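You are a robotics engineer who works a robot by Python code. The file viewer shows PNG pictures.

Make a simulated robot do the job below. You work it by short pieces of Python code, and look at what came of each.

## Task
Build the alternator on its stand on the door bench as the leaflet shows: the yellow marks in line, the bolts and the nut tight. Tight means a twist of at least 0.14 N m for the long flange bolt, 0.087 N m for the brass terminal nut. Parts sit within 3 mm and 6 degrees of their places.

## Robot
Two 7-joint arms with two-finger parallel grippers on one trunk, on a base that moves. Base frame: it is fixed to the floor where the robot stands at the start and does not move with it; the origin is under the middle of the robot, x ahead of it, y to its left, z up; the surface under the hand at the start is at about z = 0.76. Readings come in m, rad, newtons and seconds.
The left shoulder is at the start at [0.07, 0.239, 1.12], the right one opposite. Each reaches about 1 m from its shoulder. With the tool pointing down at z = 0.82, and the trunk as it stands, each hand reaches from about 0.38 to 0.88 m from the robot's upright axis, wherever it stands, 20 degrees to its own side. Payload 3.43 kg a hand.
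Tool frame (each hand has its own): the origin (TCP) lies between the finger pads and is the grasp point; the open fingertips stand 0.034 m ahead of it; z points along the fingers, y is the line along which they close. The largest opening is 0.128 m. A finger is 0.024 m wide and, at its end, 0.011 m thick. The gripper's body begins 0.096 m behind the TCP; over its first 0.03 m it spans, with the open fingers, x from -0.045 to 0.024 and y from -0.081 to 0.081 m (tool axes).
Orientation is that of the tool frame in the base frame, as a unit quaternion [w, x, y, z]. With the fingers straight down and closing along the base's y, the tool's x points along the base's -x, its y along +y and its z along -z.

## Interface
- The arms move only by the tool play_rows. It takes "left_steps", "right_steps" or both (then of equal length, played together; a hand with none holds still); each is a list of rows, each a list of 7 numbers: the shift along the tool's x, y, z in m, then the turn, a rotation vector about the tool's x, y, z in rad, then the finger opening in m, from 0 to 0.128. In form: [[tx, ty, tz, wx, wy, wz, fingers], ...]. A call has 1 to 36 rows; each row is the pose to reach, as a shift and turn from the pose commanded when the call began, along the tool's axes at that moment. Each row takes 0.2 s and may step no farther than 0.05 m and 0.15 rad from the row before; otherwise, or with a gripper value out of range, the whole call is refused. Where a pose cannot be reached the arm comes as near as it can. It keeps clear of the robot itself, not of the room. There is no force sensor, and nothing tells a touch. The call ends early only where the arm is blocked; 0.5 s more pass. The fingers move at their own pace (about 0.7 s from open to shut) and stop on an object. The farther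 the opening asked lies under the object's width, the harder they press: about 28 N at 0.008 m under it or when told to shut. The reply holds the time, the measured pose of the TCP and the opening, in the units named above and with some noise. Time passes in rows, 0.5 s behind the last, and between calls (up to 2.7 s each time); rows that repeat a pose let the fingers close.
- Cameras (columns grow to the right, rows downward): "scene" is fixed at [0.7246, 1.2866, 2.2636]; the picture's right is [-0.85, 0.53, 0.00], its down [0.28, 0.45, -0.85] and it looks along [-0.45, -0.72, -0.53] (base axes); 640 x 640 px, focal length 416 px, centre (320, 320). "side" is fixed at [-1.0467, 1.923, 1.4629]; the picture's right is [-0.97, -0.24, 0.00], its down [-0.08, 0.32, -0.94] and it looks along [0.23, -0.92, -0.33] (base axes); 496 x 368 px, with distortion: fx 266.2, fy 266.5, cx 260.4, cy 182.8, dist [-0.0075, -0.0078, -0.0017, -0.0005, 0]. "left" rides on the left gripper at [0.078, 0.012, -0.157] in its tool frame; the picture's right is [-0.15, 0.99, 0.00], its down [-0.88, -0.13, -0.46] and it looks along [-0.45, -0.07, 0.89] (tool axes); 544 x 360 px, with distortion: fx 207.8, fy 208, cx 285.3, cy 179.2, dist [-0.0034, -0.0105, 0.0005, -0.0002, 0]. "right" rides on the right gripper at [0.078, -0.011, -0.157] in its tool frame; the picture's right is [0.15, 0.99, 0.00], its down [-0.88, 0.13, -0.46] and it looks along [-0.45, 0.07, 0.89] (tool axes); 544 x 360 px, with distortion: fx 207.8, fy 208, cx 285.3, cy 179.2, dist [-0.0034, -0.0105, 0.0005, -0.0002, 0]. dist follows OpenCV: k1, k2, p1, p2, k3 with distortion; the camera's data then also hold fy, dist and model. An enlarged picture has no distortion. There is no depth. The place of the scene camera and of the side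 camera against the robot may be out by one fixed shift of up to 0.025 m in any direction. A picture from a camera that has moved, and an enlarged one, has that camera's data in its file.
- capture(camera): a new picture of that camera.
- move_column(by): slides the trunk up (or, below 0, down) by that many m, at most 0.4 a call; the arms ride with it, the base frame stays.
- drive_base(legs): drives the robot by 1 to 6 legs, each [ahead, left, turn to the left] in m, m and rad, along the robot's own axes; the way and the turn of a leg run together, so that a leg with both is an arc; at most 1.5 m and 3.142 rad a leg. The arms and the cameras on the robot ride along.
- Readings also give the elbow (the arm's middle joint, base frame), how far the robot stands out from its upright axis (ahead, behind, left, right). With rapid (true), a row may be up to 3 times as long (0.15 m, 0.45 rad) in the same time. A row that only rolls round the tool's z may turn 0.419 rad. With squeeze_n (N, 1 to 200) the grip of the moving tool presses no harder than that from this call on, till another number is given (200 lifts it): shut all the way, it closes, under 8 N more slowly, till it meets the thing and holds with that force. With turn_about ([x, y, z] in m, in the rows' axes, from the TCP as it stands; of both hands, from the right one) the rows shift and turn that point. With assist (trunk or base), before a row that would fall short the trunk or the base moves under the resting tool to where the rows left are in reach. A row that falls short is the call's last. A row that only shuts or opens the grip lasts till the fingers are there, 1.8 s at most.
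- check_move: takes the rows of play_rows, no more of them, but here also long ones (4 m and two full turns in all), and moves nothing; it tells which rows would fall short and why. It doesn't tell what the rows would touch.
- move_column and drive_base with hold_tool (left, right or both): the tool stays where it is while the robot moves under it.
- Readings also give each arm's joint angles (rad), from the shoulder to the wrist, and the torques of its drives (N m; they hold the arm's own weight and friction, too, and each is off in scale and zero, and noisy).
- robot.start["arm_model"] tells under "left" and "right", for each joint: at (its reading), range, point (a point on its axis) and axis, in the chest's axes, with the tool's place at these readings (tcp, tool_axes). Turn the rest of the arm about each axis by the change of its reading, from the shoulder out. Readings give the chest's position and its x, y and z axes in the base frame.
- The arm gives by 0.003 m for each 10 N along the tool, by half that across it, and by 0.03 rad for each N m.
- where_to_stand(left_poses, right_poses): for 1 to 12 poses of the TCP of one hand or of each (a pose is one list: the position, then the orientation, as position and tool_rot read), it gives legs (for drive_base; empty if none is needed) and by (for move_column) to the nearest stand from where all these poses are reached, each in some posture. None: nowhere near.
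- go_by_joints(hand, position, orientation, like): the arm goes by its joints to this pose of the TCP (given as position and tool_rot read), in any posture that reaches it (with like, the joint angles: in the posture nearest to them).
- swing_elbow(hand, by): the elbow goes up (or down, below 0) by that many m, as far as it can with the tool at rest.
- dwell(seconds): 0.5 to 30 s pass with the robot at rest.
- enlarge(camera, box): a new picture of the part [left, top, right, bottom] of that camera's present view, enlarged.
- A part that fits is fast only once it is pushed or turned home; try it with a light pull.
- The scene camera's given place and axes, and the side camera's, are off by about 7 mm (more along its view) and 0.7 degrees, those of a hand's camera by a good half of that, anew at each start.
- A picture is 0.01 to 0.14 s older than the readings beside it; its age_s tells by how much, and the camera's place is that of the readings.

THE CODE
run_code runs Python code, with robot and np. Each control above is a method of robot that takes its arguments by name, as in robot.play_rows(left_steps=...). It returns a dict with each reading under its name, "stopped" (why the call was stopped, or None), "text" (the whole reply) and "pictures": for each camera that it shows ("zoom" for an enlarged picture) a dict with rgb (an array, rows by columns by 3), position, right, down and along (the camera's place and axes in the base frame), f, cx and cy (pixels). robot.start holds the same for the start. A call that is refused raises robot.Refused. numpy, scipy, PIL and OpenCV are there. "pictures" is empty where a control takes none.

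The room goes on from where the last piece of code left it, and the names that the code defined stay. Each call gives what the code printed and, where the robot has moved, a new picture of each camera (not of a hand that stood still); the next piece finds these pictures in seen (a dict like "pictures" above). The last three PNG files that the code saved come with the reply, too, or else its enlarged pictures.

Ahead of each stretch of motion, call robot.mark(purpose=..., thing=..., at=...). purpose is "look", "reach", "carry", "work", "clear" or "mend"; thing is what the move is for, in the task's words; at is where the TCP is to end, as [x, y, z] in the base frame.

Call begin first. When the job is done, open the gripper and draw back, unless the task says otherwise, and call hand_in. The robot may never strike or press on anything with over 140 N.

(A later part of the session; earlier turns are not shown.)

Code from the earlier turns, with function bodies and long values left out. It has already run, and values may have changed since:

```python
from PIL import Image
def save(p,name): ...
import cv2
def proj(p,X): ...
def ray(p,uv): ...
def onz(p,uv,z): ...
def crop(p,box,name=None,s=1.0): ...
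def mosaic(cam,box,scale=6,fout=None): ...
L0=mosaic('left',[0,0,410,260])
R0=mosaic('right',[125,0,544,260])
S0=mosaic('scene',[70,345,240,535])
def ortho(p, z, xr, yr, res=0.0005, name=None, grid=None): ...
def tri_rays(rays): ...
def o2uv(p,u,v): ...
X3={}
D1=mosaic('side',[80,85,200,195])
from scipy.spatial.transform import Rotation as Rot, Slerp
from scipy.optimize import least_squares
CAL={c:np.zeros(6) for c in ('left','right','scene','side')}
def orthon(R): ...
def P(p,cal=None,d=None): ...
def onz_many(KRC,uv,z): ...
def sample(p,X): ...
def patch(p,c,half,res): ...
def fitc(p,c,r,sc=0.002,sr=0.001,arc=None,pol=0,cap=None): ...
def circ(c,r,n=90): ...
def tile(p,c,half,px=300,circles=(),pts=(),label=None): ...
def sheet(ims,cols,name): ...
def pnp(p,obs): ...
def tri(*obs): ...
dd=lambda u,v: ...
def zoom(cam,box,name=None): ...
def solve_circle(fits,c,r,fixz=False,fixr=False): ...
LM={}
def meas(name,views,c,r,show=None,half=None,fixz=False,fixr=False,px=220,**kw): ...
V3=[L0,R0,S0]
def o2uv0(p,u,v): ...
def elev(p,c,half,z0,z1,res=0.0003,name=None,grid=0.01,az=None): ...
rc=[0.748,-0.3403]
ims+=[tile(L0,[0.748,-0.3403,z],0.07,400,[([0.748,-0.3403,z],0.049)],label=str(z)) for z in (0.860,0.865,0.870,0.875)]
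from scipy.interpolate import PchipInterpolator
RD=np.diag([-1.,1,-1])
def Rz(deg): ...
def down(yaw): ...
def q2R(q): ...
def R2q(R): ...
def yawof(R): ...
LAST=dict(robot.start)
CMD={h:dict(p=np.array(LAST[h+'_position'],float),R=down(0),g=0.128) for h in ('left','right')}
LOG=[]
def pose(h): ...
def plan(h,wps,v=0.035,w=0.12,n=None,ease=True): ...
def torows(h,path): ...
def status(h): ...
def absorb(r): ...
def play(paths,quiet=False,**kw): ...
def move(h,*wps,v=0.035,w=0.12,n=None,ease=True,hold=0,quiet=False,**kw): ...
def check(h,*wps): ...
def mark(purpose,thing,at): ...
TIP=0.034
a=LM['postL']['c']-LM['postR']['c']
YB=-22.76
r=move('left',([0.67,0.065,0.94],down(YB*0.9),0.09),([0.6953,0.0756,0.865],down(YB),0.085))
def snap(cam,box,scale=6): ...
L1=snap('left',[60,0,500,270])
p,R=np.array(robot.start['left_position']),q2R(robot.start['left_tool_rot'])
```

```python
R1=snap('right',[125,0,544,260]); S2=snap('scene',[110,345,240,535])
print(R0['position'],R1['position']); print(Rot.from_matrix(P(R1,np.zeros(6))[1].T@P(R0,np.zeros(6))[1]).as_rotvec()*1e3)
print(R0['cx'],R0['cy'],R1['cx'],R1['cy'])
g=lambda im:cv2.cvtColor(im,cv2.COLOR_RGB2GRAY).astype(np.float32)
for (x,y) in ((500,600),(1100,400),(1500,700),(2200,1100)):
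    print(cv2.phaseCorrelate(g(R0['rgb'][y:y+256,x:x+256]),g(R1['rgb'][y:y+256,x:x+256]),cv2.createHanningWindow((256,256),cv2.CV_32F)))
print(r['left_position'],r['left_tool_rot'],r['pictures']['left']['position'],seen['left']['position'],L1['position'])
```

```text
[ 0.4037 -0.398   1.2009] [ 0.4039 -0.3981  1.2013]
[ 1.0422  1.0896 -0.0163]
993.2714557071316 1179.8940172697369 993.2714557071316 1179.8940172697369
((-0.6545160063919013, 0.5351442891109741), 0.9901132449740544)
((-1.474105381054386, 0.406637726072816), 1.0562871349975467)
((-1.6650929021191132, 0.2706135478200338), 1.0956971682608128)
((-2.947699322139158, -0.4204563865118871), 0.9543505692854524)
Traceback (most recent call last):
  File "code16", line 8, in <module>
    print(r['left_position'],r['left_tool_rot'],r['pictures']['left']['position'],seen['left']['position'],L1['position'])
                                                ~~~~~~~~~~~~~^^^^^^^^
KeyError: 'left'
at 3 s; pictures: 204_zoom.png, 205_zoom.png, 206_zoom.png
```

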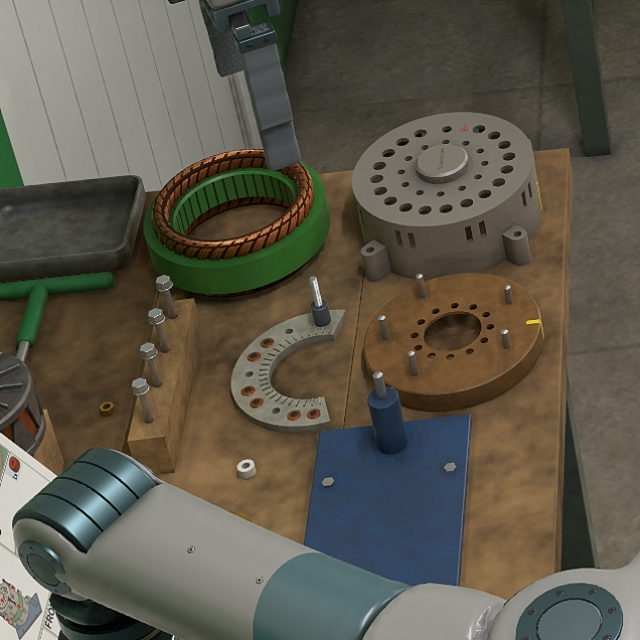

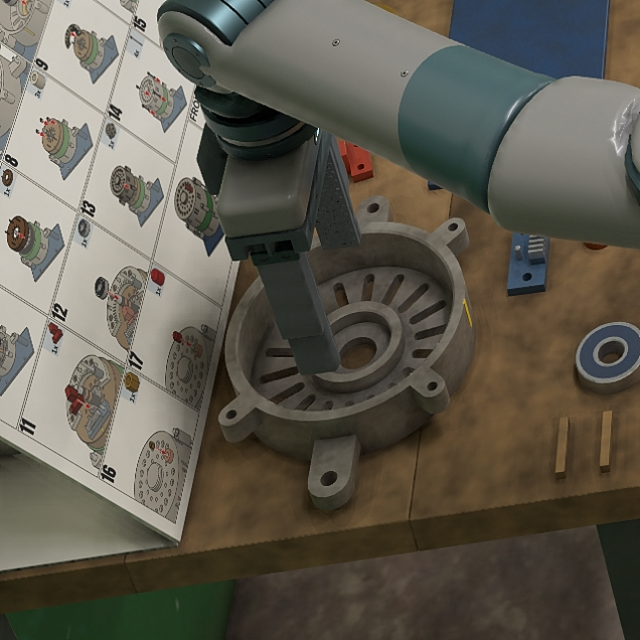

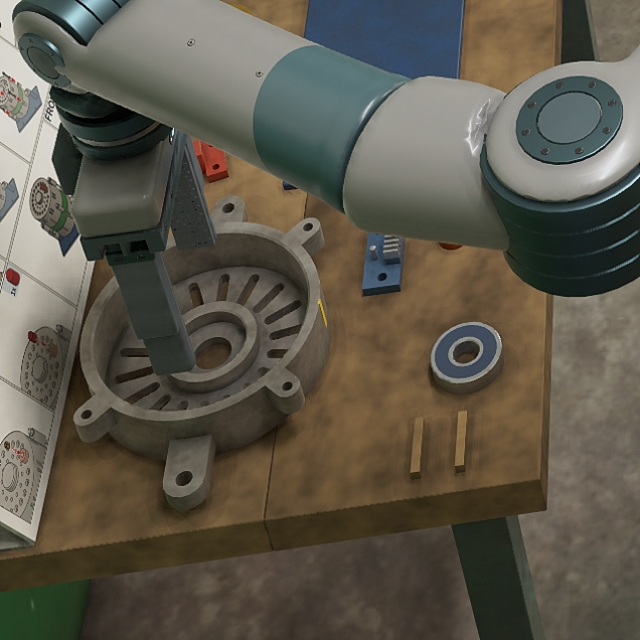

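```python
def blank(): Image.fromarray(np.zeros((8,8,3),np.uint8)).save('a.png')
VIEWS={'L0':L0,'L1':L1,'R0':R0,'R1':R1,'S0':S0,'S2':S2}
for k,p in VIEWS.items(): p['name']=k
PT={}   # name -> dict(c,r)
OBS={}  # (view,name) -> uv
def inview(p,c,r):
    K,R,C=P(p)
    if (np.array(c)-C)@R[2]<0.03: return False
    uv=proj(p,circ(c,r,8)); h,w=p['rgb'].shape[:2]
    return bool((uv>3).all() and (uv[:,0]<w-3).all() and (uv[:,1]<h-3).all())
def observe(p,names,sc=0.0015,verbose=False,minfrac=0.88):
    got=[]
    for k in names:
        c,r=PT[k]['c'],PT[k]['r']
        if not inview(p,c,r): continue
        try: f=fitc(p,c,r,sc=sc,sr=0.0004)
        except Exception as e: continue
        if f and f['frac']>=minfrac and f['rms']<0.5*f['res'] and abs(f['r']-r)<0.0004+0.012*r and np.linalg.norm(f['c']-c)<sc*1.4:
            OBS[(p['name'],k)]=proj(p,f['c'])[0]; got.append(k)
            if verbose: print(k,np.round((f['c']-c)*1e3,2),round((f['r']-r)*1e3,2),round(f['frac'],2))
        else: OBS.pop((p['name'],k),None)
    return got
for k in ('fh_bossO','fh_seatI','fh_earR','fh_earL','fh_lugFR','bigbearS','washerI','smallbearI','orangeI','sp1O','sp2O','sp3O','sp1I','sp2I','sp3I','nutI','plateI'):
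    PT[k]=dict(c=LM[k]['c'].copy(),r=LM[k]['r'])
for k,rr in (('regholeR',0.003),('regholeL',0.003),('rect_h1',0.003),('rect_h2',0.003),('rect_h3',0.003),('rh_lug',0.0033)): PT[k]=dict(c=X3[k].copy(),r=rr)
fc=LM['fh_bossO']['c']
for k,a in (('fh_lugFL',135),('fh_lugBL',45),('fh_lugBR',-45)):
    PT[k]=dict(c=np.array([fc[0]+0.0897*np.cos(np.radians(YB+a)),fc[1]+0.0897*np.sin(np.radians(YB+a)),0.8006]),r=0.0031)
for k in ('hex1','hex2','hex3','hex4'): PT[k]=dict(c=X3[k].copy(),r=0.0042)
pc=LM['plateI']['c']
for i in range(12):
    a=np.radians(YB+30*i); PT['ph%d'%i]=dict(c=pc+0.032*np.array([np.cos(a),np.sin(a),0]),r=0.003)
for k,p in VIEWS.items(): print(k,observe(p,PT,sc=0.003 if k=='L1' else 0.002))
def BA(sv=(0.0004,0.0002),verbose=True,extra=None):
    cnt={}
    for (v,k) in OBS: cnt[k]=cnt.get(k,0)+1
    ks=[k for k in cnt if cnt[k]>=2]; vs=[v for v in VIEWS if VIEWS[v]['cam'] in('left','right') and any(o[0]==v for o in OBS)]; cams=['left','right','scene','side']
    ki={k:i for i,k in enumerate(ks)}
    byv={}
    for (v,k),uv in OBS.items():
        if k in ki: byv.setdefault(v,[]).append((ki[k],uv))
    byv={v:(np.array([o[0] for o in l]),np.array([o[1] for o in l])) for v,l in byv.items()}
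    c0=np.array([PT[k]['c'] for k in ks])
    x0=np.r_[np.concatenate([CAL[c] for c in cams]),np.concatenate([VIEWS[v].get('d',np.zeros(6)) for v in vs]),c0.ravel()]
    pri=np.r_[[0.007]*3,[0.004]*3,[0.007]*3,[0.004]*3,[0.012]*3,[0.02]*3]; side0=CAL['side'].copy()
    def un(x): return {c:x[6*i:6*i+6] for i,c in enumerate(cams)},{v:x[24+6*i:30+6*i] for i,v in enumerate(vs)},x[24+6*len(vs):].reshape(-1,3)
    def rp(x):
        cal,dv,X=un(x); o={}
        for v,(idx,uv) in byv.items():
            p=VIEWS[v]; K,R,C=P(p,cal[p['cam']],dv.get(v,np.zeros(6))); y=(X[idx]-C)@R.T@K.T; o[v]=(y[:,:2]/y[:,2:]-uv)
        return o
    def f(x):
        cal,dv,X=un(x); e=np.concatenate([e.ravel() for e in rp(x).values()])/0.4
        e=np.sign(e)*np.sqrt(2*np.log1p(e**2/2))
        ex=extra(cal) if extra else []
        return np.r_[e,x[:18]/pri,(x[18:24]-side0)/0.001,np.concatenate([dv[v]/np.r_[[sv[0]]*3,[sv[1]]*3] for v in vs]),(X-c0).ravel()/0.02,ex]
    s=least_squares(f,x0,x_scale=0.001,max_nfev=40); cal,dv,X=un(s.x)
    for c in cams: CAL[c]=cal[c].copy()
    for v in vs: VIEWS[v]['d']=dv[v].copy()
    for k in ks: PT[k]['c']=X[ki[k]].copy()
    sd=np.sqrt(np.diag(np.linalg.inv(s.jac.T@s.jac)))
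    if verbose:
        for i,c in enumerate(cams[:3]): print(c,np.round(CAL[c]*1e3,2),'+-',np.round(sd[6*i:6*i+6]*1e3,2))
        for v,e in rp(s.x).items(): print(v,len(e),'med px %.2f'%np.median(np.linalg.norm(e,axis=1)),np.round(VIEWS[v].get('d',np.zeros(6))*1e3,2),[ks[byv[v][0][i]] for i in np.where(np.linalg.norm(e,axis=1)>1.5)[0]])
BA(); print({k:PT[k]['c'] for k in ('fh_bossO','fh_earR','fh_earL','washerI','hex1')})
blank()
```

```text
L0 ['fh_bossO', 'fh_seatI', 'fh_earR', 'fh_earL', 'fh_lugFR', 'bigbearS', 'washerI', 'smallbearI', 'sp1O', 'sp2O', 'sp3O', 'sp1I', 'sp2I', 'sp3I', 'nutI', 'plateI', 'regholeR', 'regholeL', 'rect_h1', 'rect_h2', 'rect_h3', 'rh_lug', 'fh_lugBL', 'fh_lugBR', 'ph0', 'ph1', 'ph2', 'ph3', 'ph4', 'ph5', 'ph6', 'ph7', 'ph8', 'ph9', 'ph10', 'ph11']
L1 ['fh_bossO', 'fh_seatI', 'fh_earL', 'fh_lugFL', 'fh_lugBL']
R0 ['fh_bossO', 'fh_earR', 'fh_lugFR', 'bigbearS', 'orangeI', 'sp1O', 'sp2O', 'sp1I', 'sp2I', 'nutI', 'plateI', 'regholeR', 'regholeL', 'rect_h1', 'rect_h2', 'rect_h3', 'rh_lug', 'fh_lugFL', 'ph0', 'ph1', 'ph2', 'ph3', 'ph4', 'ph5', 'ph6', 'ph7', 'ph8', 'ph9', 'ph10', 'ph11']
R1 ['fh_earR', 'fh_lugFR', 'bigbearS', 'orangeI', 'sp1O', 'sp2O', 'sp1I', 'sp2I', 'nutI', 'plateI', 'regholeR', 'regholeL', 'rect_h1', 'rect_h2', 'rect_h3', 'rh_lug', 'fh_lugFL', 'ph0', 'ph1', 'ph2', 'ph3', 'ph4', 'ph5', 'ph6', 'ph7', 'ph8', 'ph9', 'ph10', 'ph11']
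S0 ['fh_bossO', 'fh_seatI', 'fh_earR', 'fh_earL', 'fh_lugFR', 'bigbearS', 'washerI', 'smallbearI', 'orangeI', 'sp1O', 'sp2O', 'sp3O', 'sp1I', 'sp2I', 'sp3I', 'nutI', 'regholeL', 'rect_h1', 'rect_h2', 'rect_h3', 'fh_lugFL', 'fh_lugBL', 'fh_lugBR', 'hex1', 'hex2', 'hex3', 'ph7', 'ph8']
S2 ['fh_seatI', 'fh_earR', 'fh_earL', 'fh_lugFR', 'bigbearS', 'sp2O', 'sp2I', 'nutI', 'regholeL', 'rect_h1', 'rect_h2', 'rect_h3', 'rh_lug', 'fh_lugFL', 'fh_lugBL', 'hex2', 'hex4', 'ph0', 'ph1', 'ph2', 'ph3', 'ph4', 'ph5', 'ph6', 'ph7', 'ph8', 'ph9', 'ph10', 'ph11']
left [-0.38  2.6   2.65 -1.14 -2.04  3.73] +- [2.43 2.39 3.65 2.11 2.03 2.33]
right [ 0.34  2.75  1.21  3.59 -1.37 -0.47] +- [2.5  2.45 3.73 1.82 2.09 2.05]
scene [11.58 -0.34 -2.1  -0.01 15.15 -1.56] +- [2.33 3.74 2.46 7.68 5.53 4.41]
L0 36 med px 0.10 [ 0.02  0.02  0.01 -0.04  0.   -0.01] []
L1 5 med px 0.03 [-0.02 -0.01  0.    0.04 -0.01  0.02] []
R0 30 med px 0.05 [-0.01 -0.02 -0.02  0.01 -0.01 -0.02] []
R1 29 med px 0.05 [ 0.02  0.03  0.02 -0.01  0.01  0.02] []
S0 26 med px 0.06 [0. 0. 0. 0. 0. 0.] []
S2 28 med px 0.08 [0. 0. 0. 0. 0. 0.] []
{'fh_bossO': array([0.6905, 0.0723, 0.7788]), 'fh_earR': array([ 0.6499, -0.0244,  0.7838]), 'fh_earL': array([0.731 , 0.169 , 0.7838]), 'washerI': array([ 0.6056, -0.2168,  0.7606]), 'hex1': array([ 0.5783, -0.0897,  0.764 ])}
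at 3 s; pictures: a.png
```

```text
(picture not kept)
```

```python
print(observe(L1,PT,sc=0.003)); BA(); print(observe(L1,PT,sc=0.002)); BA()
L0['tool']=(np.array(robot.start['left_position']),q2R(robot.start['left_tool_rot'])); L0['g']=0.128
R0['tool']=(np.array(robot.start['right_position']),q2R(robot.start['right_tool_rot'])); R0['g']=0.1278
for p in (L0,L1,R0,R1):
    t,R=p['tool']; K,Rc,C=P(p,np.zeros(6),np.zeros(6)); print(p['name'],R.T@(C-t),Rot.from_matrix(Rc@R).as_rotvec())
# nominal mount (camera in tool)
def mkmount(pos,ps):
    Rm=orthon(np.mean([P(p,np.zeros(6),np.zeros(6))[1]@p['tool'][1] for p in ps],0)); return [np.array(pos),Rm]
MOUNT={'left':mkmount([0.078,0.012,-0.157],[L0,L1]),'right':mkmount([0.078,-0.011,-0.157],[R0,R1])}
def toolcam(p,cal=None):
    """camera in the tool frame: K,R,C"""
    C,R=MOUNT[p['cam']]; c=CAL[p['cam']] if cal is None else cal
    return np.array([[p['f'],0,p['cx']],[0,p['f'],p['cy']],[0,0,1]]),Rot.from_rotvec(c[:3]).as_matrix()@R,C+R.T@c[3:]
def tproj(p,X,cal=None):
    K,R,C=toolcam(p,cal); y=(np.atleast_2d(X)-C)@R.T@K.T; return y[:,:2]/y[:,2:]
def padview(p,s,res=0.0001):
    x=np.arange(-0.022,0.022,res); z=np.arange(-0.02,0.045,res); Xg,Zg=np.meshgrid(x,z)
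    uv=tproj(p,np.c_[Xg.ravel(),np.full(Xg.size,s*p['g']/2),Zg.ravel()]).reshape(Xg.shape+(2,)).astype(np.float32)
    im=cv2.remap(p['rgb'],uv[...,0],uv[...,1],cv2.INTER_CUBIC); im=(255*(im/255.)**0.6).astype(np.uint8)
    for xx in (-0.012,0,0.012):
        for zz in (0,0.034): cv2.drawMarker(im,(int(round((xx+0.022)/res)),int(round((zz+0.02)/res))),(255,0,255),cv2.MARKER_CROSS,9,1)
    return im
sheet([padview(p,s) for p in (L0,L1,R0) for s in (-1,1)],3,'a.png')
```

```text
['fh_bossO', 'fh_seatI', 'fh_earR', 'fh_earL', 'fh_lugFR', 'smallbearI', 'sp3I', 'regholeR', 'regholeL', 'fh_lugFL', 'fh_lugBL']
left [ 0.68  1.87  2.78 -0.95 -2.58  1.61] +- [1.97 2.2  3.46 1.85 1.87 2.26]
right [ 1.13  1.97  1.39  3.72 -1.69 -2.12] +- [2.16 2.22 3.54 1.72 2.   2.01]
scene [12.72  0.26 -2.05  2.63 11.45 -3.04] +- [2.02 3.49 2.28 6.73 5.02 3.9 ]
L0 36 med px 0.12 [-0.09 -0.09 -0.01 -0.04 -0.02  0.01] []
L1 11 med px 0.04 [ 0.09  0.09  0.02  0.04  0.02 -0.01] []
R0 30 med px 0.05 [-0.01 -0.02 -0.02  0.01 -0.01 -0.03] []
R1 29 med px 0.05 [ 0.02  0.03  0.02 -0.    0.01  0.02] []
S0 26 med px 0.06 [0. 0. 0. 0. 0. 0.] []
S2 28 med px 0.08 [0. 0. 0. 0. 0. 0.] []
['fh_bossO', 'fh_seatI', 'fh_earR', 'fh_earL', 'fh_lugFR', 'smallbearI', 'sp3I', 'regholeR', 'regholeL', 'fh_lugFL', 'fh_lugBL']
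left [ 0.68  1.69  2.65 -0.97 -2.5   1.03] +- [1.97 2.2  3.46 1.85 1.87 2.26]
right [ 1.22  1.81  1.27  3.76 -1.66 -2.62] +- [2.16 2.22 3.54 1.72 2.   2.01]
scene [12.91  0.2  -2.01  2.72 10.61 -3.37] +- [2.02 3.49 2.28 6.73 5.02 3.9 ]
L0 36 med px 0.12 [-0.08 -0.09 -0.01 -0.04 -0.02  0.01] []
L1 11 med px 0.04 [ 0.08  0.1   0.02  0.04  0.01 -0.01] []
R0 30 med px 0.05 [-0.01 -0.02 -0.02  0.01 -0.01 -0.03] []
R1 29 med px 0.05 [ 0.02  0.03  0.02 -0.    0.01  0.02] []
S0 26 med px 0.06 [0. 0. 0. 0. 0. 0.] []
S2 28 med px 0.08 [0. 0. 0. 0. 0. 0.] []
L0 [ 0.0769  0.0116 -0.1577] [ 0.347   0.4055 -1.684 ]
L1 [ 0.0773  0.0105 -0.1561] [ 0.3478  0.4017 -1.6828]
R0 [ 0.0783 -0.011  -0.1562] [ 0.3901  0.3376 -1.3943]
R1 [ 0.0781 -0.0111 -0.1563] [ 0.3902  0.336  -1.3947]
at 3 s; pictures: a.png
```

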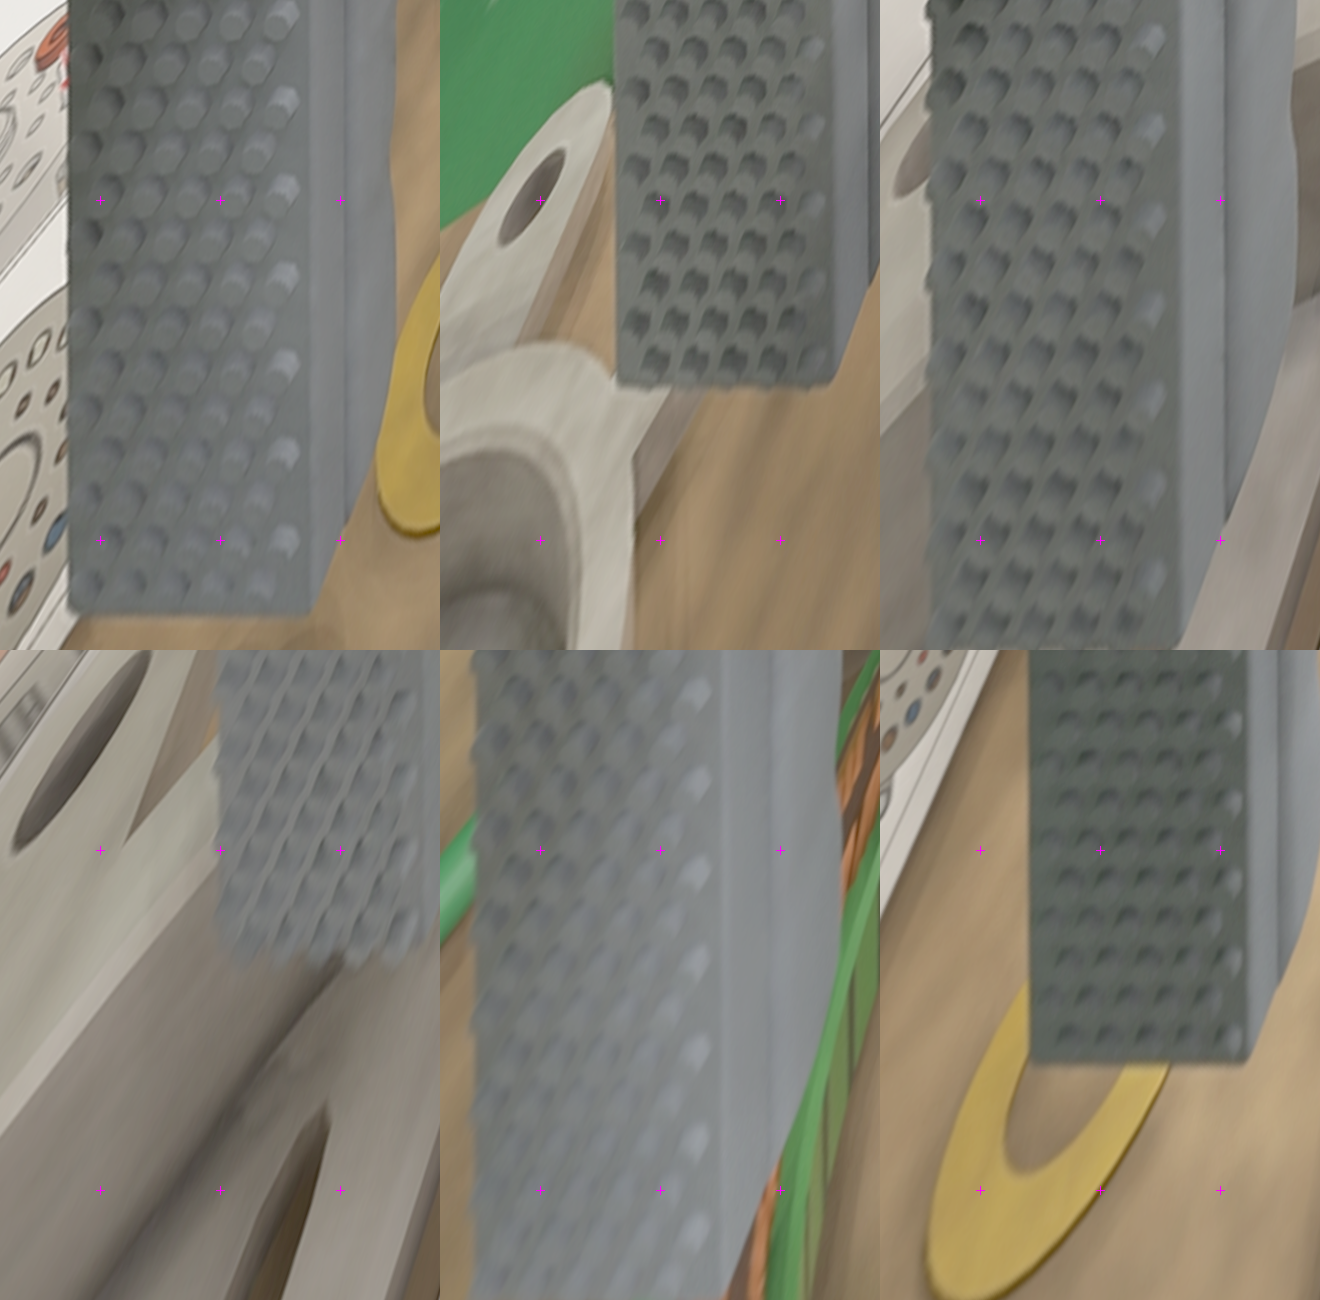

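```python
FING=[]  # (view, s, kind, uv)  kind: 'xm','xp' long edges, 'tip'
def addf(p,s,kind,u,v,res=0.0001):
    X=[u*res-0.022,s*p['g']/2,v*res-0.02]; FING.append((p,s,kind,tproj(p,X)[0]))
for p,s,l,r_,b,vs in ((L0,-1,(68,68),(308,310),615,(20,590)),(L0,1,(175,176),(394,393),386,(20,360)),(L1,-1,(51,51),(300,301),None,(20,600)),(L1,1,(218,219),(422,422),304,(20,270)),(R0,-1,(37,38),(282,283),None,(20,600)),(R0,1,(150,150),(367,367),413,(20,390))):
    for i in (0,1): addf(p,s,'xm',l[i],vs[i]); addf(p,s,'xp',r_[i],vs[i])
    if b: addf(p,s,'tip',l[1]+20,b); addf(p,s,'tip',r_[1]-20,b)
FP=np.array([0.0116,0.034,0.0007])
def fres(cal,fp):
    o=[]
    for p,s,kind,uv in FING:
        y=s*(p['g']/2+fp[2])
        A={'xm':[[-fp[0],y,0],[-fp[0],y,0.034]],'xp':[[fp[0],y,0],[fp[0],y,0.034]],'tip':[[-0.01,y,fp[1]],[0.01,y,fp[1]]]}[kind]
        a,b=tproj(p,A,cal[p['cam']]); d=(b-a)/np.linalg.norm(b-a); o.append(d[0]*(uv-a)[1]-d[1]*(uv-a)[0])
    return np.array(o)
def fextra(cal):
    # finger shape solved linearly inside
    e0=fres(cal,FP); J=np.array([(fres(cal,FP+1e-4*np.eye(3)[i])-e0)/1e-4 for i in range(3)]).T
    A=np.r_[J/0.7,np.diag([1/0.0005,1/0.0004,1/0.0007])]; b=np.r_[e0/0.7,0,0,0]; x=-np.linalg.lstsq(A,b,rcond=None)[0]
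    fextra.x=FP+x; return A@x+b
BA(extra=fextra); print(fextra.x,np.round(fres(CAL,fextra.x),1))
def padview(p,s,res=0.0001,b=0.0):
    x=np.arange(-0.022,0.022,res); z=np.arange(-0.02,0.045,res); Xg,Zg=np.meshgrid(x,z)
    uv=tproj(p,np.c_[Xg.ravel(),np.full(Xg.size,s*(p['g']/2+b)),Zg.ravel()]).reshape(Xg.shape+(2,)).astype(np.float32)
    im=cv2.remap(p['rgb'],uv[...,0],uv[...,1],cv2.INTER_CUBIC); im=(255*(im/255.)**0.6).astype(np.uint8)
    for xx in (-0.012,0,0.012):
        for zz in (0,0.034): cv2.drawMarker(im,(int(round((xx+0.022)/res)),int(round((zz+0.02)/res))),(255,0,255),cv2.MARKER_CROSS,9,1)
    return im
sheet([padview(p,s,b=fextra.x[2]) for p in (L0,L1,R0) for s in (-1,1)],3,'a.png')
print({k:PT[k]['c'] for k in ('fh_bossO','fh_earR','fh_earL','washerI')})
```

```text
left [-1.53  1.33  2.2  -4.69 -1.65  2.07] +- [0.98 0.67 0.67 0.14 0.26 0.57]
right [ 1.24  0.4   0.38 -0.16 -3.73 -2.07] +- [1.17 0.79 0.84 0.16 0.3  0.57]
scene [13.15 -1.12 -0.21 -2.03  8.16  0.22] +- [0.91 0.97 1.08 2.09 2.05 1.55]
L0 36 med px 0.14 [-0.53 -0.15 -0.12 -0.1  -0.31 -0.1 ] []
L1 11 med px 0.07 [0.29 0.05 0.08 0.09 0.17 0.15] []
R0 30 med px 0.07 [ 0.04 -0.1  -0.06  0.06  0.07 -0.04] []
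R1 29 med px 0.08 [ 0.09 -0.04 -0.02  0.04  0.08 -0.  ] []
S0 26 med px 0.07 [0. 0. 0. 0. 0. 0.] []
S2 28 med px 0.07 [0. 0. 0. 0. 0. 0.] []
[0.0116 0.034  0.0006] [-0.   1.5 -0.2 -0.1  0.6  0.6 -1.2  1.  -0.2  0.9  0.5  0.6  0.1 -0.9 -0.  -1.2 -0.5 -0.6  0.1 -0.2 -0.3 -0.3 -0.5  0.3 -0.2  0.3  0.3 -0.7  0.5 -0.2  0.3
  0.3]
{'fh_bossO': array([0.6885, 0.0698, 0.7803]), 'fh_earR': array([ 0.6479, -0.027 ,  0.785 ]), 'fh_earL': array([0.7291, 0.1665, 0.7853]), 'washerI': array([ 0.6037, -0.2195,  0.7614])}
at 3 s; pictures: a.png
```

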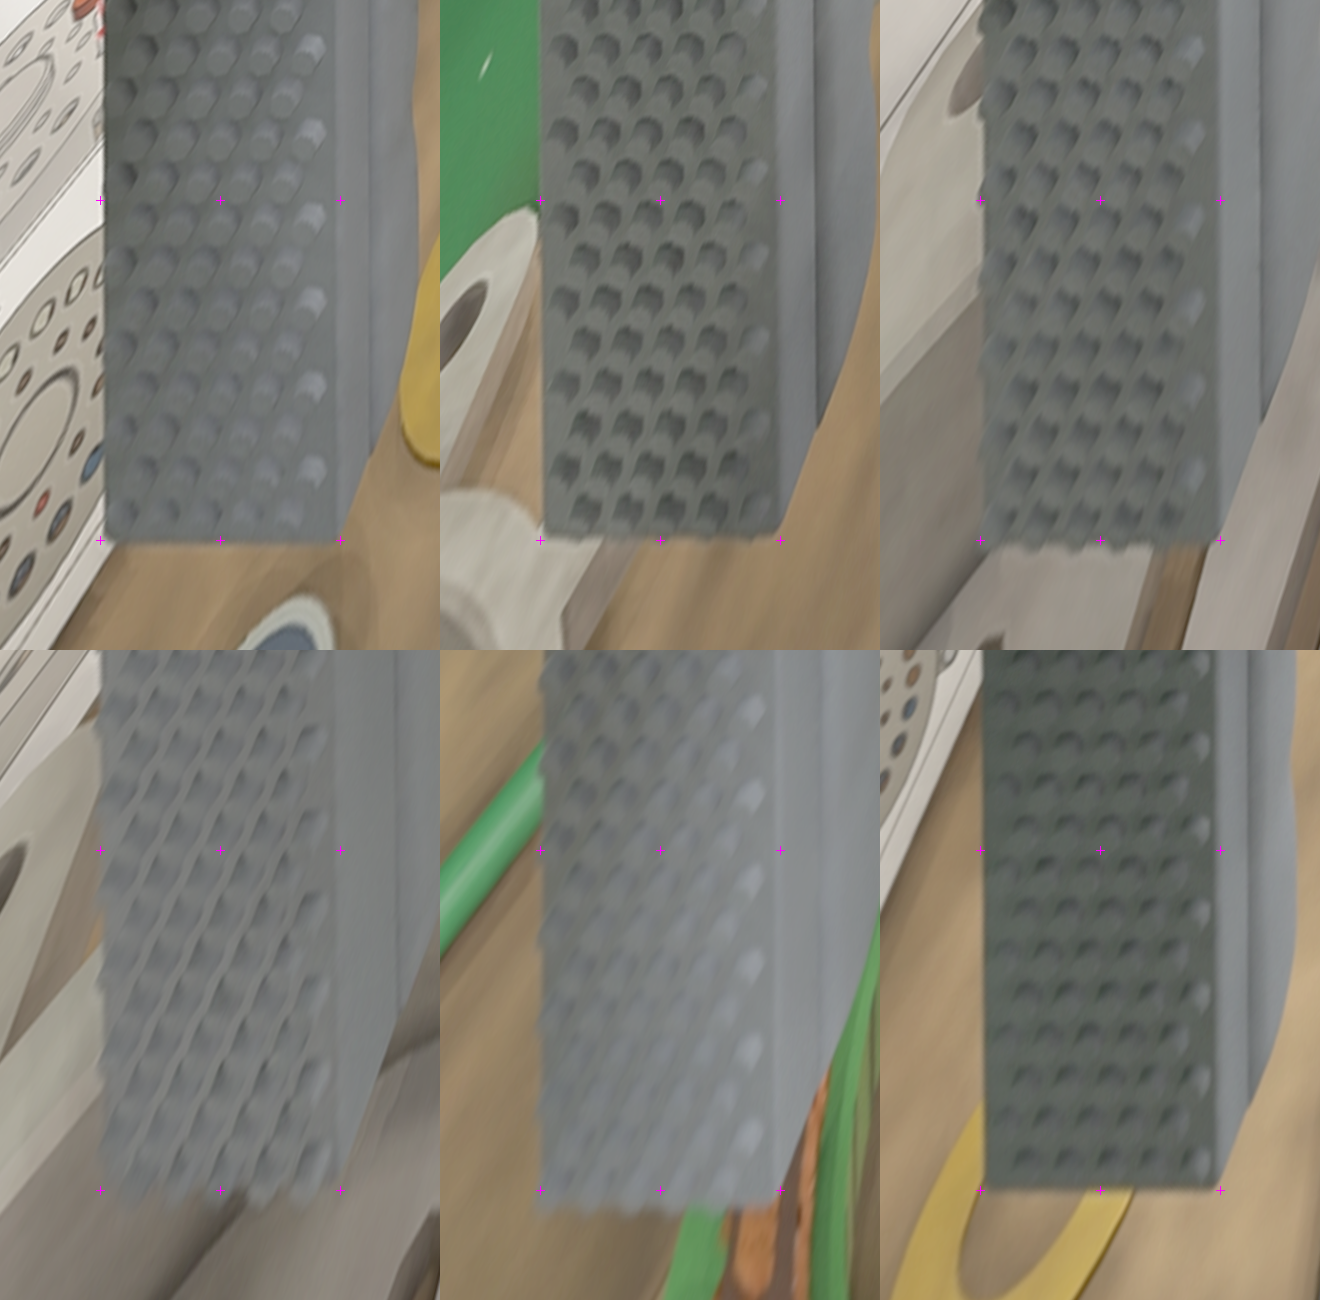

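```python
def vtool(p):
    """tool pose in the base frame as the calibrated camera gives it"""
    K,R,C=P(p); _,Rt,Ct=toolcam(p); Rw=R.T@Rt; return C-Rw@Ct,Rw
OFF={'left':np.zeros(3),'right':np.zeros(3)}; ROFF={'left':np.eye(3),'right':np.eye(3)}
def sync(p):
    h=p['cam']; t,R=vtool(p); OFF[h]=t-p['cmd']['p']; ROFF[h]=R@p['cmd']['R'].T
    print(h,'true',t,'yaw %.2f'%yawof(R),'off mm',np.round(OFF[h]*1e3,2),'mrad',np.round(Rot.from_matrix(ROFF[h]).as_rotvec()*1e3,1),'reading-true',np.round((p['tool'][0]-t)*1e3,2))
def W(h,p,yaw=None,g=None,R=None):
    """waypoint in true coordinates -> command"""
    if yaw is not None: R=down(yaw)
    return (None if p is None else np.array(p,float)-OFF[h], None if R is None else R, g)
def peek(h):
    p=zoom(h,[230,120,320,180]); p['tool']=pose(h); p['g']=LAST[h+'_gripper_width']; p['cmd']=dict(CMD[h]); sync(p); return p
sync(L1); sync(R1)
fc=PT['fh_bossO']['c'].copy(); a=PT['fh_earL']['c']-PT['fh_earR']['c']; YF=np.degrees(np.arctan2(-a[0],a[1])); print(YF,np.linalg.norm(a))
ZB=0.7585
tg=[fc[0],fc[1],0.7690+TIP]
mark('reach','front housing',tg)
move('left',W('left',[fc[0],fc[1],0.835],YF,0.078),W('left',tg,YF,0.076),v=0.025)
peek('left')
def grip(h,g,sq=None,n=1):
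    kw={} if sq is None else dict(squeeze_n=sq)
    c=CMD[h]; r=play({h:[(c['p'],c['R'],g)]*n},quiet=True,**kw); print(h,'opening',LAST[h+'_gripper_width'],'t',LAST['t']); return r
L2=snap('left',[150,60,430,260]); crop(L2,[0,0,4000,4000],'a.png',0.6);
```

```text
left true [0.6943 0.0759 0.8665] yaw -22.67 off mm [-0.97  0.3   1.49] mrad [3.6 1.6 1.6] reading-true [-0.33  1.4   1.01]
right true [ 0.4816 -0.3866  1.0442] yaw -0.00 off mm [-0.12  0.05 -0.42] mrad [ 2.6  2.5 -0. ] reading-true [ 0.12 -0.05  0.72]
-22.75325175114294 0.2097626019080053
left p [0.6886 0.0692 0.8042] yaw -22.7 err mm [-0.9 -0.3  2.7] mrad [4.7 3.1 0.4] g 0.0762 
   q [ 1.46  0.31 -1.59  1.34 -1.67  1.49 -2.51] tau [31.01, -1.95, 9.15, -0.23, 0.04, 0.03, -0.01] elbow [0.4833, 0.3401, 1.0741]
left true [0.6886 0.0707 0.8035] yaw -22.71 off mm [-0.89  1.26  2.01] mrad [5.2 1.  0.8] reading-true [ 0.03 -1.53  0.68]
at 5 s; pictures: scene, left, side, a.png
```

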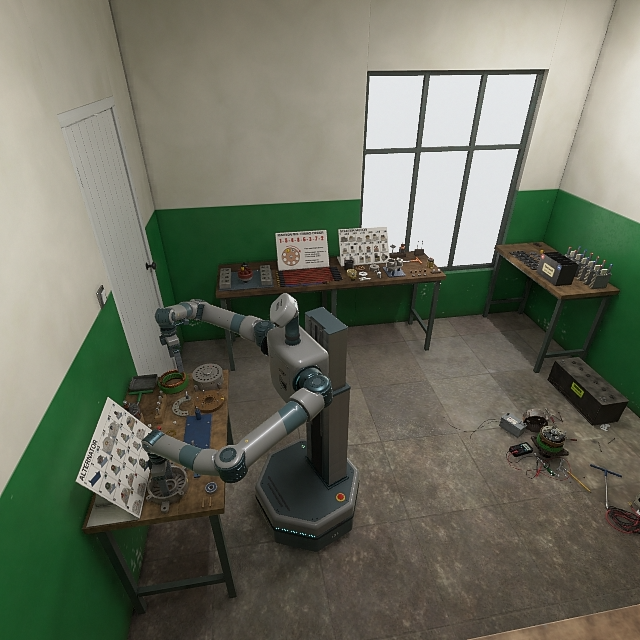

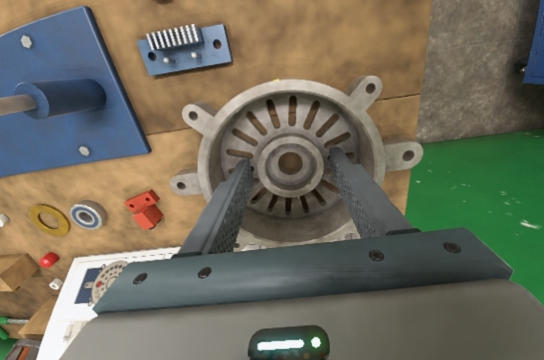

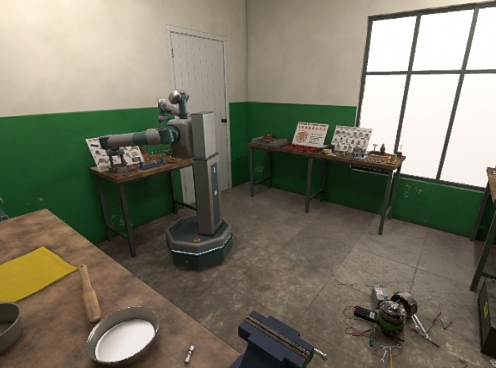

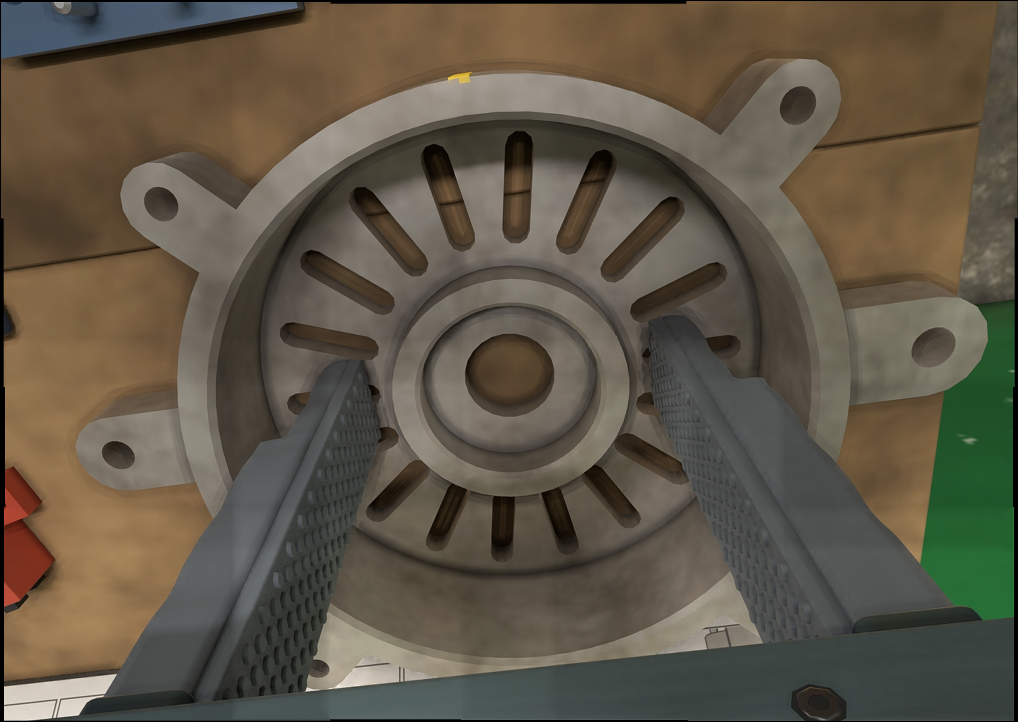

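```python
def addview(name,p,names=None,sc=0.0015):
    p['name']=name; VIEWS[name]=p; g=observe(p,names or PT,sc=sc); print(name,g)
PT['fh_bossO']['r']*=0.985
for k in PT:
    if k.startswith('fh_') and k!='fh_bossO' or k in('bigbearS','washerI','smallbearI','plateI'): PT[k]['r']*=0.988
addview('L2',L2); BA(extra=fextra); sync(L2)
print({k:PT[k]['c'] for k in PT if k.startswith('fh')})
sh=[]
pl=PT['hex1']['c']
def tf_old(X): return np.array(X)+np.array([-0.0045,-0.0035,0.0045])
meas('postL',[L0,L1,R0,S0],tf_old([0.5484,-0.0386,0.814]),0.0118,sh,sc=0.002,half=0.02)
meas('postR',[L0,R0,R1,S2],tf_old([0.4662,-0.2345,0.8143])+[0.001,0.002,0],0.0118,sh,sc=0.002,half=0.02)
cL,cR=LM['postL']['c'],LM['postR']['c']
meas('pinL',[L0,L1,R0,S0],cL+[0,0,0.026],0.0027,sh,sc=0.001,sr=0.0003,half=0.008)
meas('pinR',[L0,R0,R1,S2],cR+[0,0,0.026],0.0019,sh,sc=0.001,sr=0.0003,half=0.008)
sheet(sh,8,'a.png'); a=cL-cR; print(np.linalg.norm(a),np.degrees(np.arctan2(-a[0],a[1])))
```

```text
L2 ['fh_bossO', 'fh_seatI', 'fh_earR', 'fh_earL', 'fh_lugFR', 'fh_lugFL']
left [-1.9   0.46  2.2  -4.87 -1.55  2.02] +- [0.87 0.63 0.66 0.13 0.25 0.57]
right [ 1.28 -0.28  0.26 -0.29 -3.81 -1.92] +- [1.07 0.71 0.84 0.14 0.29 0.56]
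scene [13.87 -1.31  0.49 -2.04  6.38 -1.42] +- [0.86 0.95 0.97 2.04 1.99 1.39]
L0 36 med px 0.15 [-0.5  -0.3  -0.33  0.03 -0.3  -0.17] []
L1 11 med px 0.08 [ 0.12 -0.29 -0.23  0.54 -0.    0.11] []
R0 30 med px 0.07 [ 0.03 -0.08 -0.04  0.04  0.06 -0.  ] []
R1 29 med px 0.07 [ 0.08 -0.03 -0.    0.01  0.07  0.04] []
S0 26 med px 0.07 [0. 0. 0. 0. 0. 0.] []
S2 28 med px 0.07 [0. 0. 0. 0. 0. 0.] []
L2 6 med px 0.13 [ 0.17  0.36  0.45 -0.55  0.21  0.05] []
left true [0.6885 0.0701 0.8036] yaw -22.69 off mm [-1.01  0.61  2.07] mrad [4.6 1.1 1.1] reading-true [ 0.15 -0.88  0.61]
{'fh_bossO': array([0.6887, 0.0704, 0.78  ]), 'fh_seatI': array([0.6887, 0.0704, 0.7668]), 'fh_earR': array([ 0.6481, -0.0265,  0.7847]), 'fh_earL': array([0.7293, 0.1671, 0.7852]), 'fh_lugFR': array([0.6068, 0.0367, 0.8049]), 'fh_lugFL': array([0.6552, 0.1521, 0.8053]), 'fh_lugBL': array([0.7706, 0.1038, 0.8049]), 'fh_lugBR': array([ 0.7222, -0.0116,  0.8045])}
postL      [ 0.5438 -0.0427  0.818 ] r=11.88 (0.03 0.13 r11.62 f0.8) (-0.02 -0.05 r11.93 f0.7) (-0.10 -0.03 r11.87 f0.7) (0.26 0.17 r11.74 f0.8)
postR      [ 0.4626 -0.2364  0.8173] r=11.55 (0.21 -0.12 r11.88 f0.8) (-0.07 -0.08 r11.42 f0.8) (-0.05 -0.00 r11.42 f0.8) (-0.18 -0.23 r12.05 f0.8)
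pinL       [ 0.5439 -0.0427  0.8447] r=2.70 (0.13 0.09 r2.72 f0.9) (0.00 -0.01 r2.68 f0.6) (-0.19 0.02 r2.82 f1.0) (-0.06 -0.31 r2.74 f0.6)
pinR       [ 0.4627 -0.2366  0.844 ] r=1.76 (0.27 0.01 r1.69 f0.8) (-0.08 -0.00 r1.76 f1.0) (-0.08 0.02 r1.76 f1.0) (0.92 0.03 r1.97 f0.6)
0.21004853097862344 -22.739337749994945
at 5 s; pictures: a.png
```

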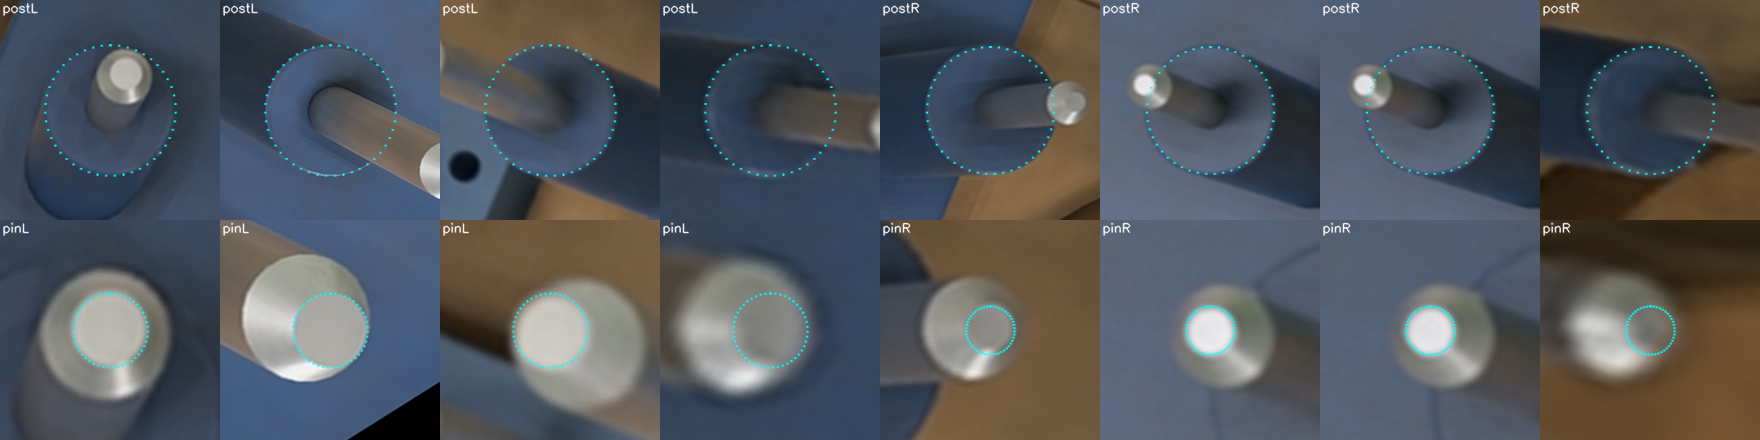

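```python
AX=(LM['pinL']['c']+LM['pinR']['c'])[:2]/2; YB=-22.74
for k in ('pinL','pinR'): PT[k]=dict(c=LM[k]['c'].copy(),r=LM[k]['r'])
U=np.array([np.cos(np.radians(YB)),np.sin(np.radians(YB)),0]); Vv=np.array([-U[1],U[0],0]); Z=np.array([0,0,1.])
def A(du=0,dv=0,z=0): return np.r_[AX,z]+du*U+dv*Vv
print(AX,[ (k,observe(VIEWS[k],['pinL','pinR'],sc=0.0007,minfrac=0.75)) for k in ('L0','L1','R0','R1')])
t0=np.array(LAST['left_joint torques'])
mark('reach','front housing',CMD['left']['p'])
grip('left',0.0)
p=peek('left'); t,_=vtool(p); hz=t[2]-ZB   # TCP above the housing's bottom
tg=A(z=0.850+hz)
mark('carry','front housing',tg)
move('left',W('left',[t[0],t[1],t[2]+0.05]),W('left',[t[0]-0.03,t[1]-0.03,0.865+hz]),W('left',A(0.01,0.02,0.865+hz)),W('left',tg,YB),v=0.03)
L3=snap('left',[130,30,460,260]); sync(L3); crop(L3,[0,0,4000,4000],'a.png',0.5); print(hz)
```

```text
[ 0.5033 -0.1396] [('L0', ['pinL', 'pinR']), ('L1', []), ('R0', ['pinL', 'pinR']), ('R1', ['pinL', 'pinR'])]
left opening 0.0614 t 5.9
left true [0.6889 0.0689 0.804 ] yaw -22.69 off mm [-0.52 -0.63  2.44] mrad [ 3.2 -1.3  1.2] reading-true [-0.54  0.45  0.34]
left p [ 0.5016 -0.1379  0.8957] yaw -22.8 err mm [-2.2  1.1  2.7] mrad [ 4.3  1.2 -1.8] g 0.0614 
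   q [ 1.58 -0.01 -1.55  1.66 -1.56  1.6  -1.87] tau [29.43, -0.87, 12.57, -0.66, 0.06, -0.06, 0.01] elbow [0.4959, 0.203, 1.1236]
left true [ 0.5036 -0.1382  0.8941] yaw -22.67 off mm [-0.17  0.83  1.06] mrad [ 4.3 -0.6  1.3] reading-true [-2.05  0.26  1.63]
0.045456477175903065
at 9 s; pictures: scene, left, side, a.png
```

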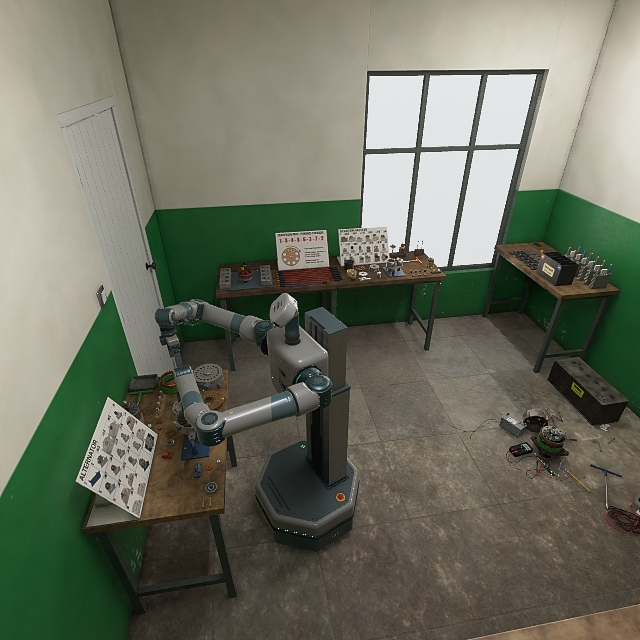

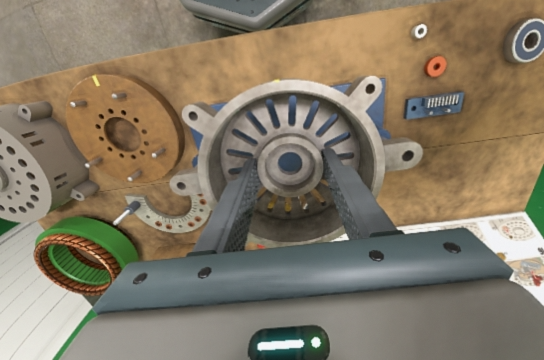

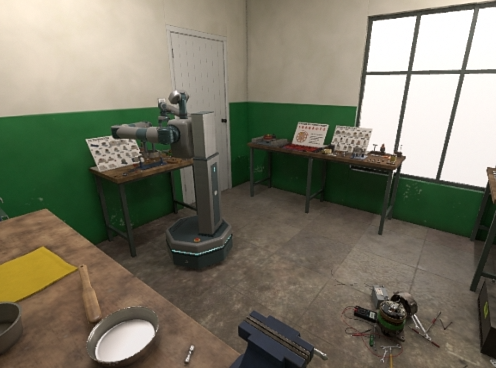

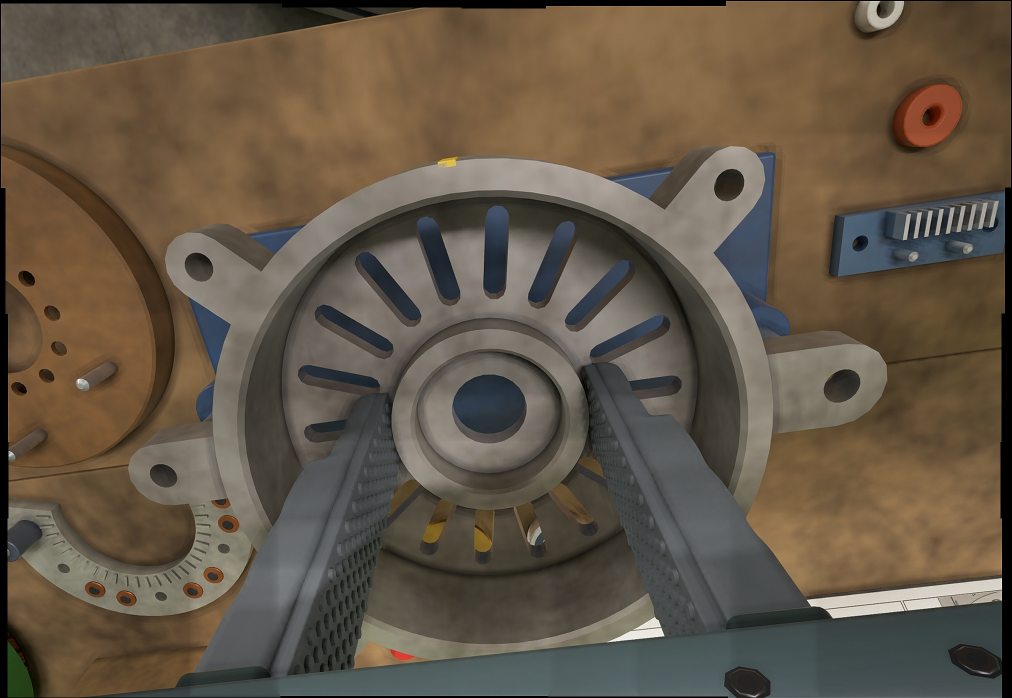

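```python
GONE=set(k for k in PT if k.startswith('fh_'))
def static(): return [k for k in PT if k not in GONE and any(o[1]==k for o in OBS)]
NV=[0]
def localize(p,name=None,sc=0.002,sv=(0.0006,0.0006),keep=True,names=None):
    NV[0]+=1; name=name or '%s_%d'%(p['cam'],NV[0]); p['name']=name
    ks=observe(p,names or static(),sc=sc)
    if len(ks)>0:
        X=np.array([PT[k]['c'] for k in ks]); uv=np.array([OBS[(name,k)] for k in ks])
        def f(d):
            K,R,C=P(p,d=d); y=(X-C)@R.T@K.T; e=(y[:,:2]/y[:,2:]-uv).ravel()/0.5; e=np.sign(e)*np.sqrt(2*np.log1p(e**2/2))
            return np.r_[e,d[:3]/sv[0],d[3:]/sv[1]]
        s=least_squares(f,np.zeros(6),x_scale=0.001); p['d']=s.x
        e=np.linalg.norm(proj(p,X)-uv,axis=1); print(name,len(ks),'pts d',np.round(s.x*1e3,2),'med px %.2f'%np.median(e),'out',[k for k,x in zip(ks,e) if x>2])
    else: print(name,'no landmarks')
    if keep: VIEWS[name]=p
    else:
        for k in ks: OBS.pop((name,k))
    return p
def mkmodel(keys,origin,yaw): return {k:(Rz(-yaw)@(PT[k]['c']-origin),PT[k]['r']) for k in keys}
def fitpart(model,views,t,R,sc=0.002,sig_t=(0.005,0.005,0.005),sig_r=(0.05,0.05,0.05),minfrac=0.75,sr=0.0004,verbose=True,it=2):
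    t=np.array(t,float); t0=t.copy(); R0_=R.copy(); x=np.zeros(6)
    for i in range(it):
        ob=[]
        for p in views:
            for k,m in model.items():
                c=t+R@m[0]; r=m[1]
                if not inview(p,c,r*0.5): continue
                try: f=fitc(p,c,r,sc=sc if i==0 else min(sc,0.0007),sr=sr,arc=(m[2] if len(m)>2 else None))
                except Exception: f=None
                if f and f['frac']>=minfrac and abs(f['r']-r)<0.0005+0.015*r: ob.append((p,k,proj(p,f['c'])[0],f))
        def fr(x):
            Rr=Rot.from_rotvec(x[3:]).as_matrix()@R0_; e=[]
            for p,k,uv,f in ob:
                c=t0+x[:3]+Rr@model[k][0]; e+=list((proj(p,c)[0]-uv)/0.5)
                C=P(p)[2]; e.append((f['r']*(C[2]-c[2])/(C[2]-f['c'][2])-model[k][1])/0.00015)
            e=np.array(e); return np.r_[np.sign(e)*np.sqrt(2*np.log1p(e**2/2)),x[:3]/sig_t,x[3:]/sig_r]
        s=least_squares(fr,x,x_scale=0.001); x=s.x; t=t0+x[:3]; R=Rot.from_rotvec(x[3:]).as_matrix()@R0_
    if verbose:
        sd=np.sqrt(np.diag(np.linalg.inv(s.jac.T@s.jac)))
        print('part t',t,'rel axis (u,v) mm',np.round([(t-A())@U*1e3,(t-A())@Vv*1e3],2),'yaw %.2f'%np.degrees(np.arctan2(R[1,0],R[0,0])),'tilt(z axis xy) mrad',np.round(R[:2,2]*1e3,1),'sd',np.round(sd*1e3,2))
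        print('  ',[(p['cam'][0],k,round(float(np.linalg.norm(proj(p,t+R@model[k][0])[0]-uv)),1)) for p,k,uv,f in ob])
    return t,R
FH=mkmodel([k for k in PT if k.startswith('fh_')],np.r_[PT['fh_bossO']['c'][:2],ZB],YF)
R2=snap('right',[230,0,544,260]); localize(R2); localize(L3); sync(L3)
t,R=fitpart(FH,[L3,R2],A(z=0.849)+[0,0.002,0],Rz(YB),sc=0.003)
for e,pn in (('fh_earL','pinL'),('fh_earR','pinR')): print(e,(t+R@FH[e][0]-PT[pn]['c'])*1e3)
sheet([elev(S2,PT['fh_earL']['c']+0.0137*Vv,0.03,0.745,0.80,res=0.00015,grid=0.005),elev(R2,A(0,-0.105),0.04,0.82,0.89,res=0.0002,grid=0.005)],2,'a.png')
```

```text
right_1 20 pts d [ 0.   -0.06  0.18 -0.02  0.09  0.04] med px 0.12 out []
left_2 10 pts d [-0.28  0.4   0.01 -0.67 -1.3  -1.06] med px 0.25 out []
left true [ 0.5018 -0.1379  0.8944] yaw -22.68 off mm [-1.99  1.07  1.38] mrad [ 4.1 -0.2  1.1] reading-true [-0.22  0.03  1.3 ]
part t [ 0.5021 -0.1379  0.8492] rel axis (u,v) mm [-1.8   1.15] yaw -22.75 tilt(z axis xy) mrad [0.3 0.2] sd [0.04 0.03 0.06 0.83 1.09 0.38]
   [('l', 'fh_bossO', 0.1), ('l', 'fh_seatI', 0.1), ('l', 'fh_earR', 0.3), ('l', 'fh_earL', 0.2), ('l', 'fh_lugFR', 0.5), ('l', 'fh_lugFL', 0.2), ('r', 'fh_earR', 0.6), ('r', 'fh_lugFR', 0.6), ('r', 'fh_lugFL', 0.5), ('r', 'fh_lugBL', 0.9), ('r', 'fh_lugBR', 0.7)]
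fh_earL [-1.2176  1.6167 31.1245]
fh_earR [-1.1598  1.853  31.3536]
at 9 s; pictures: a.png
```

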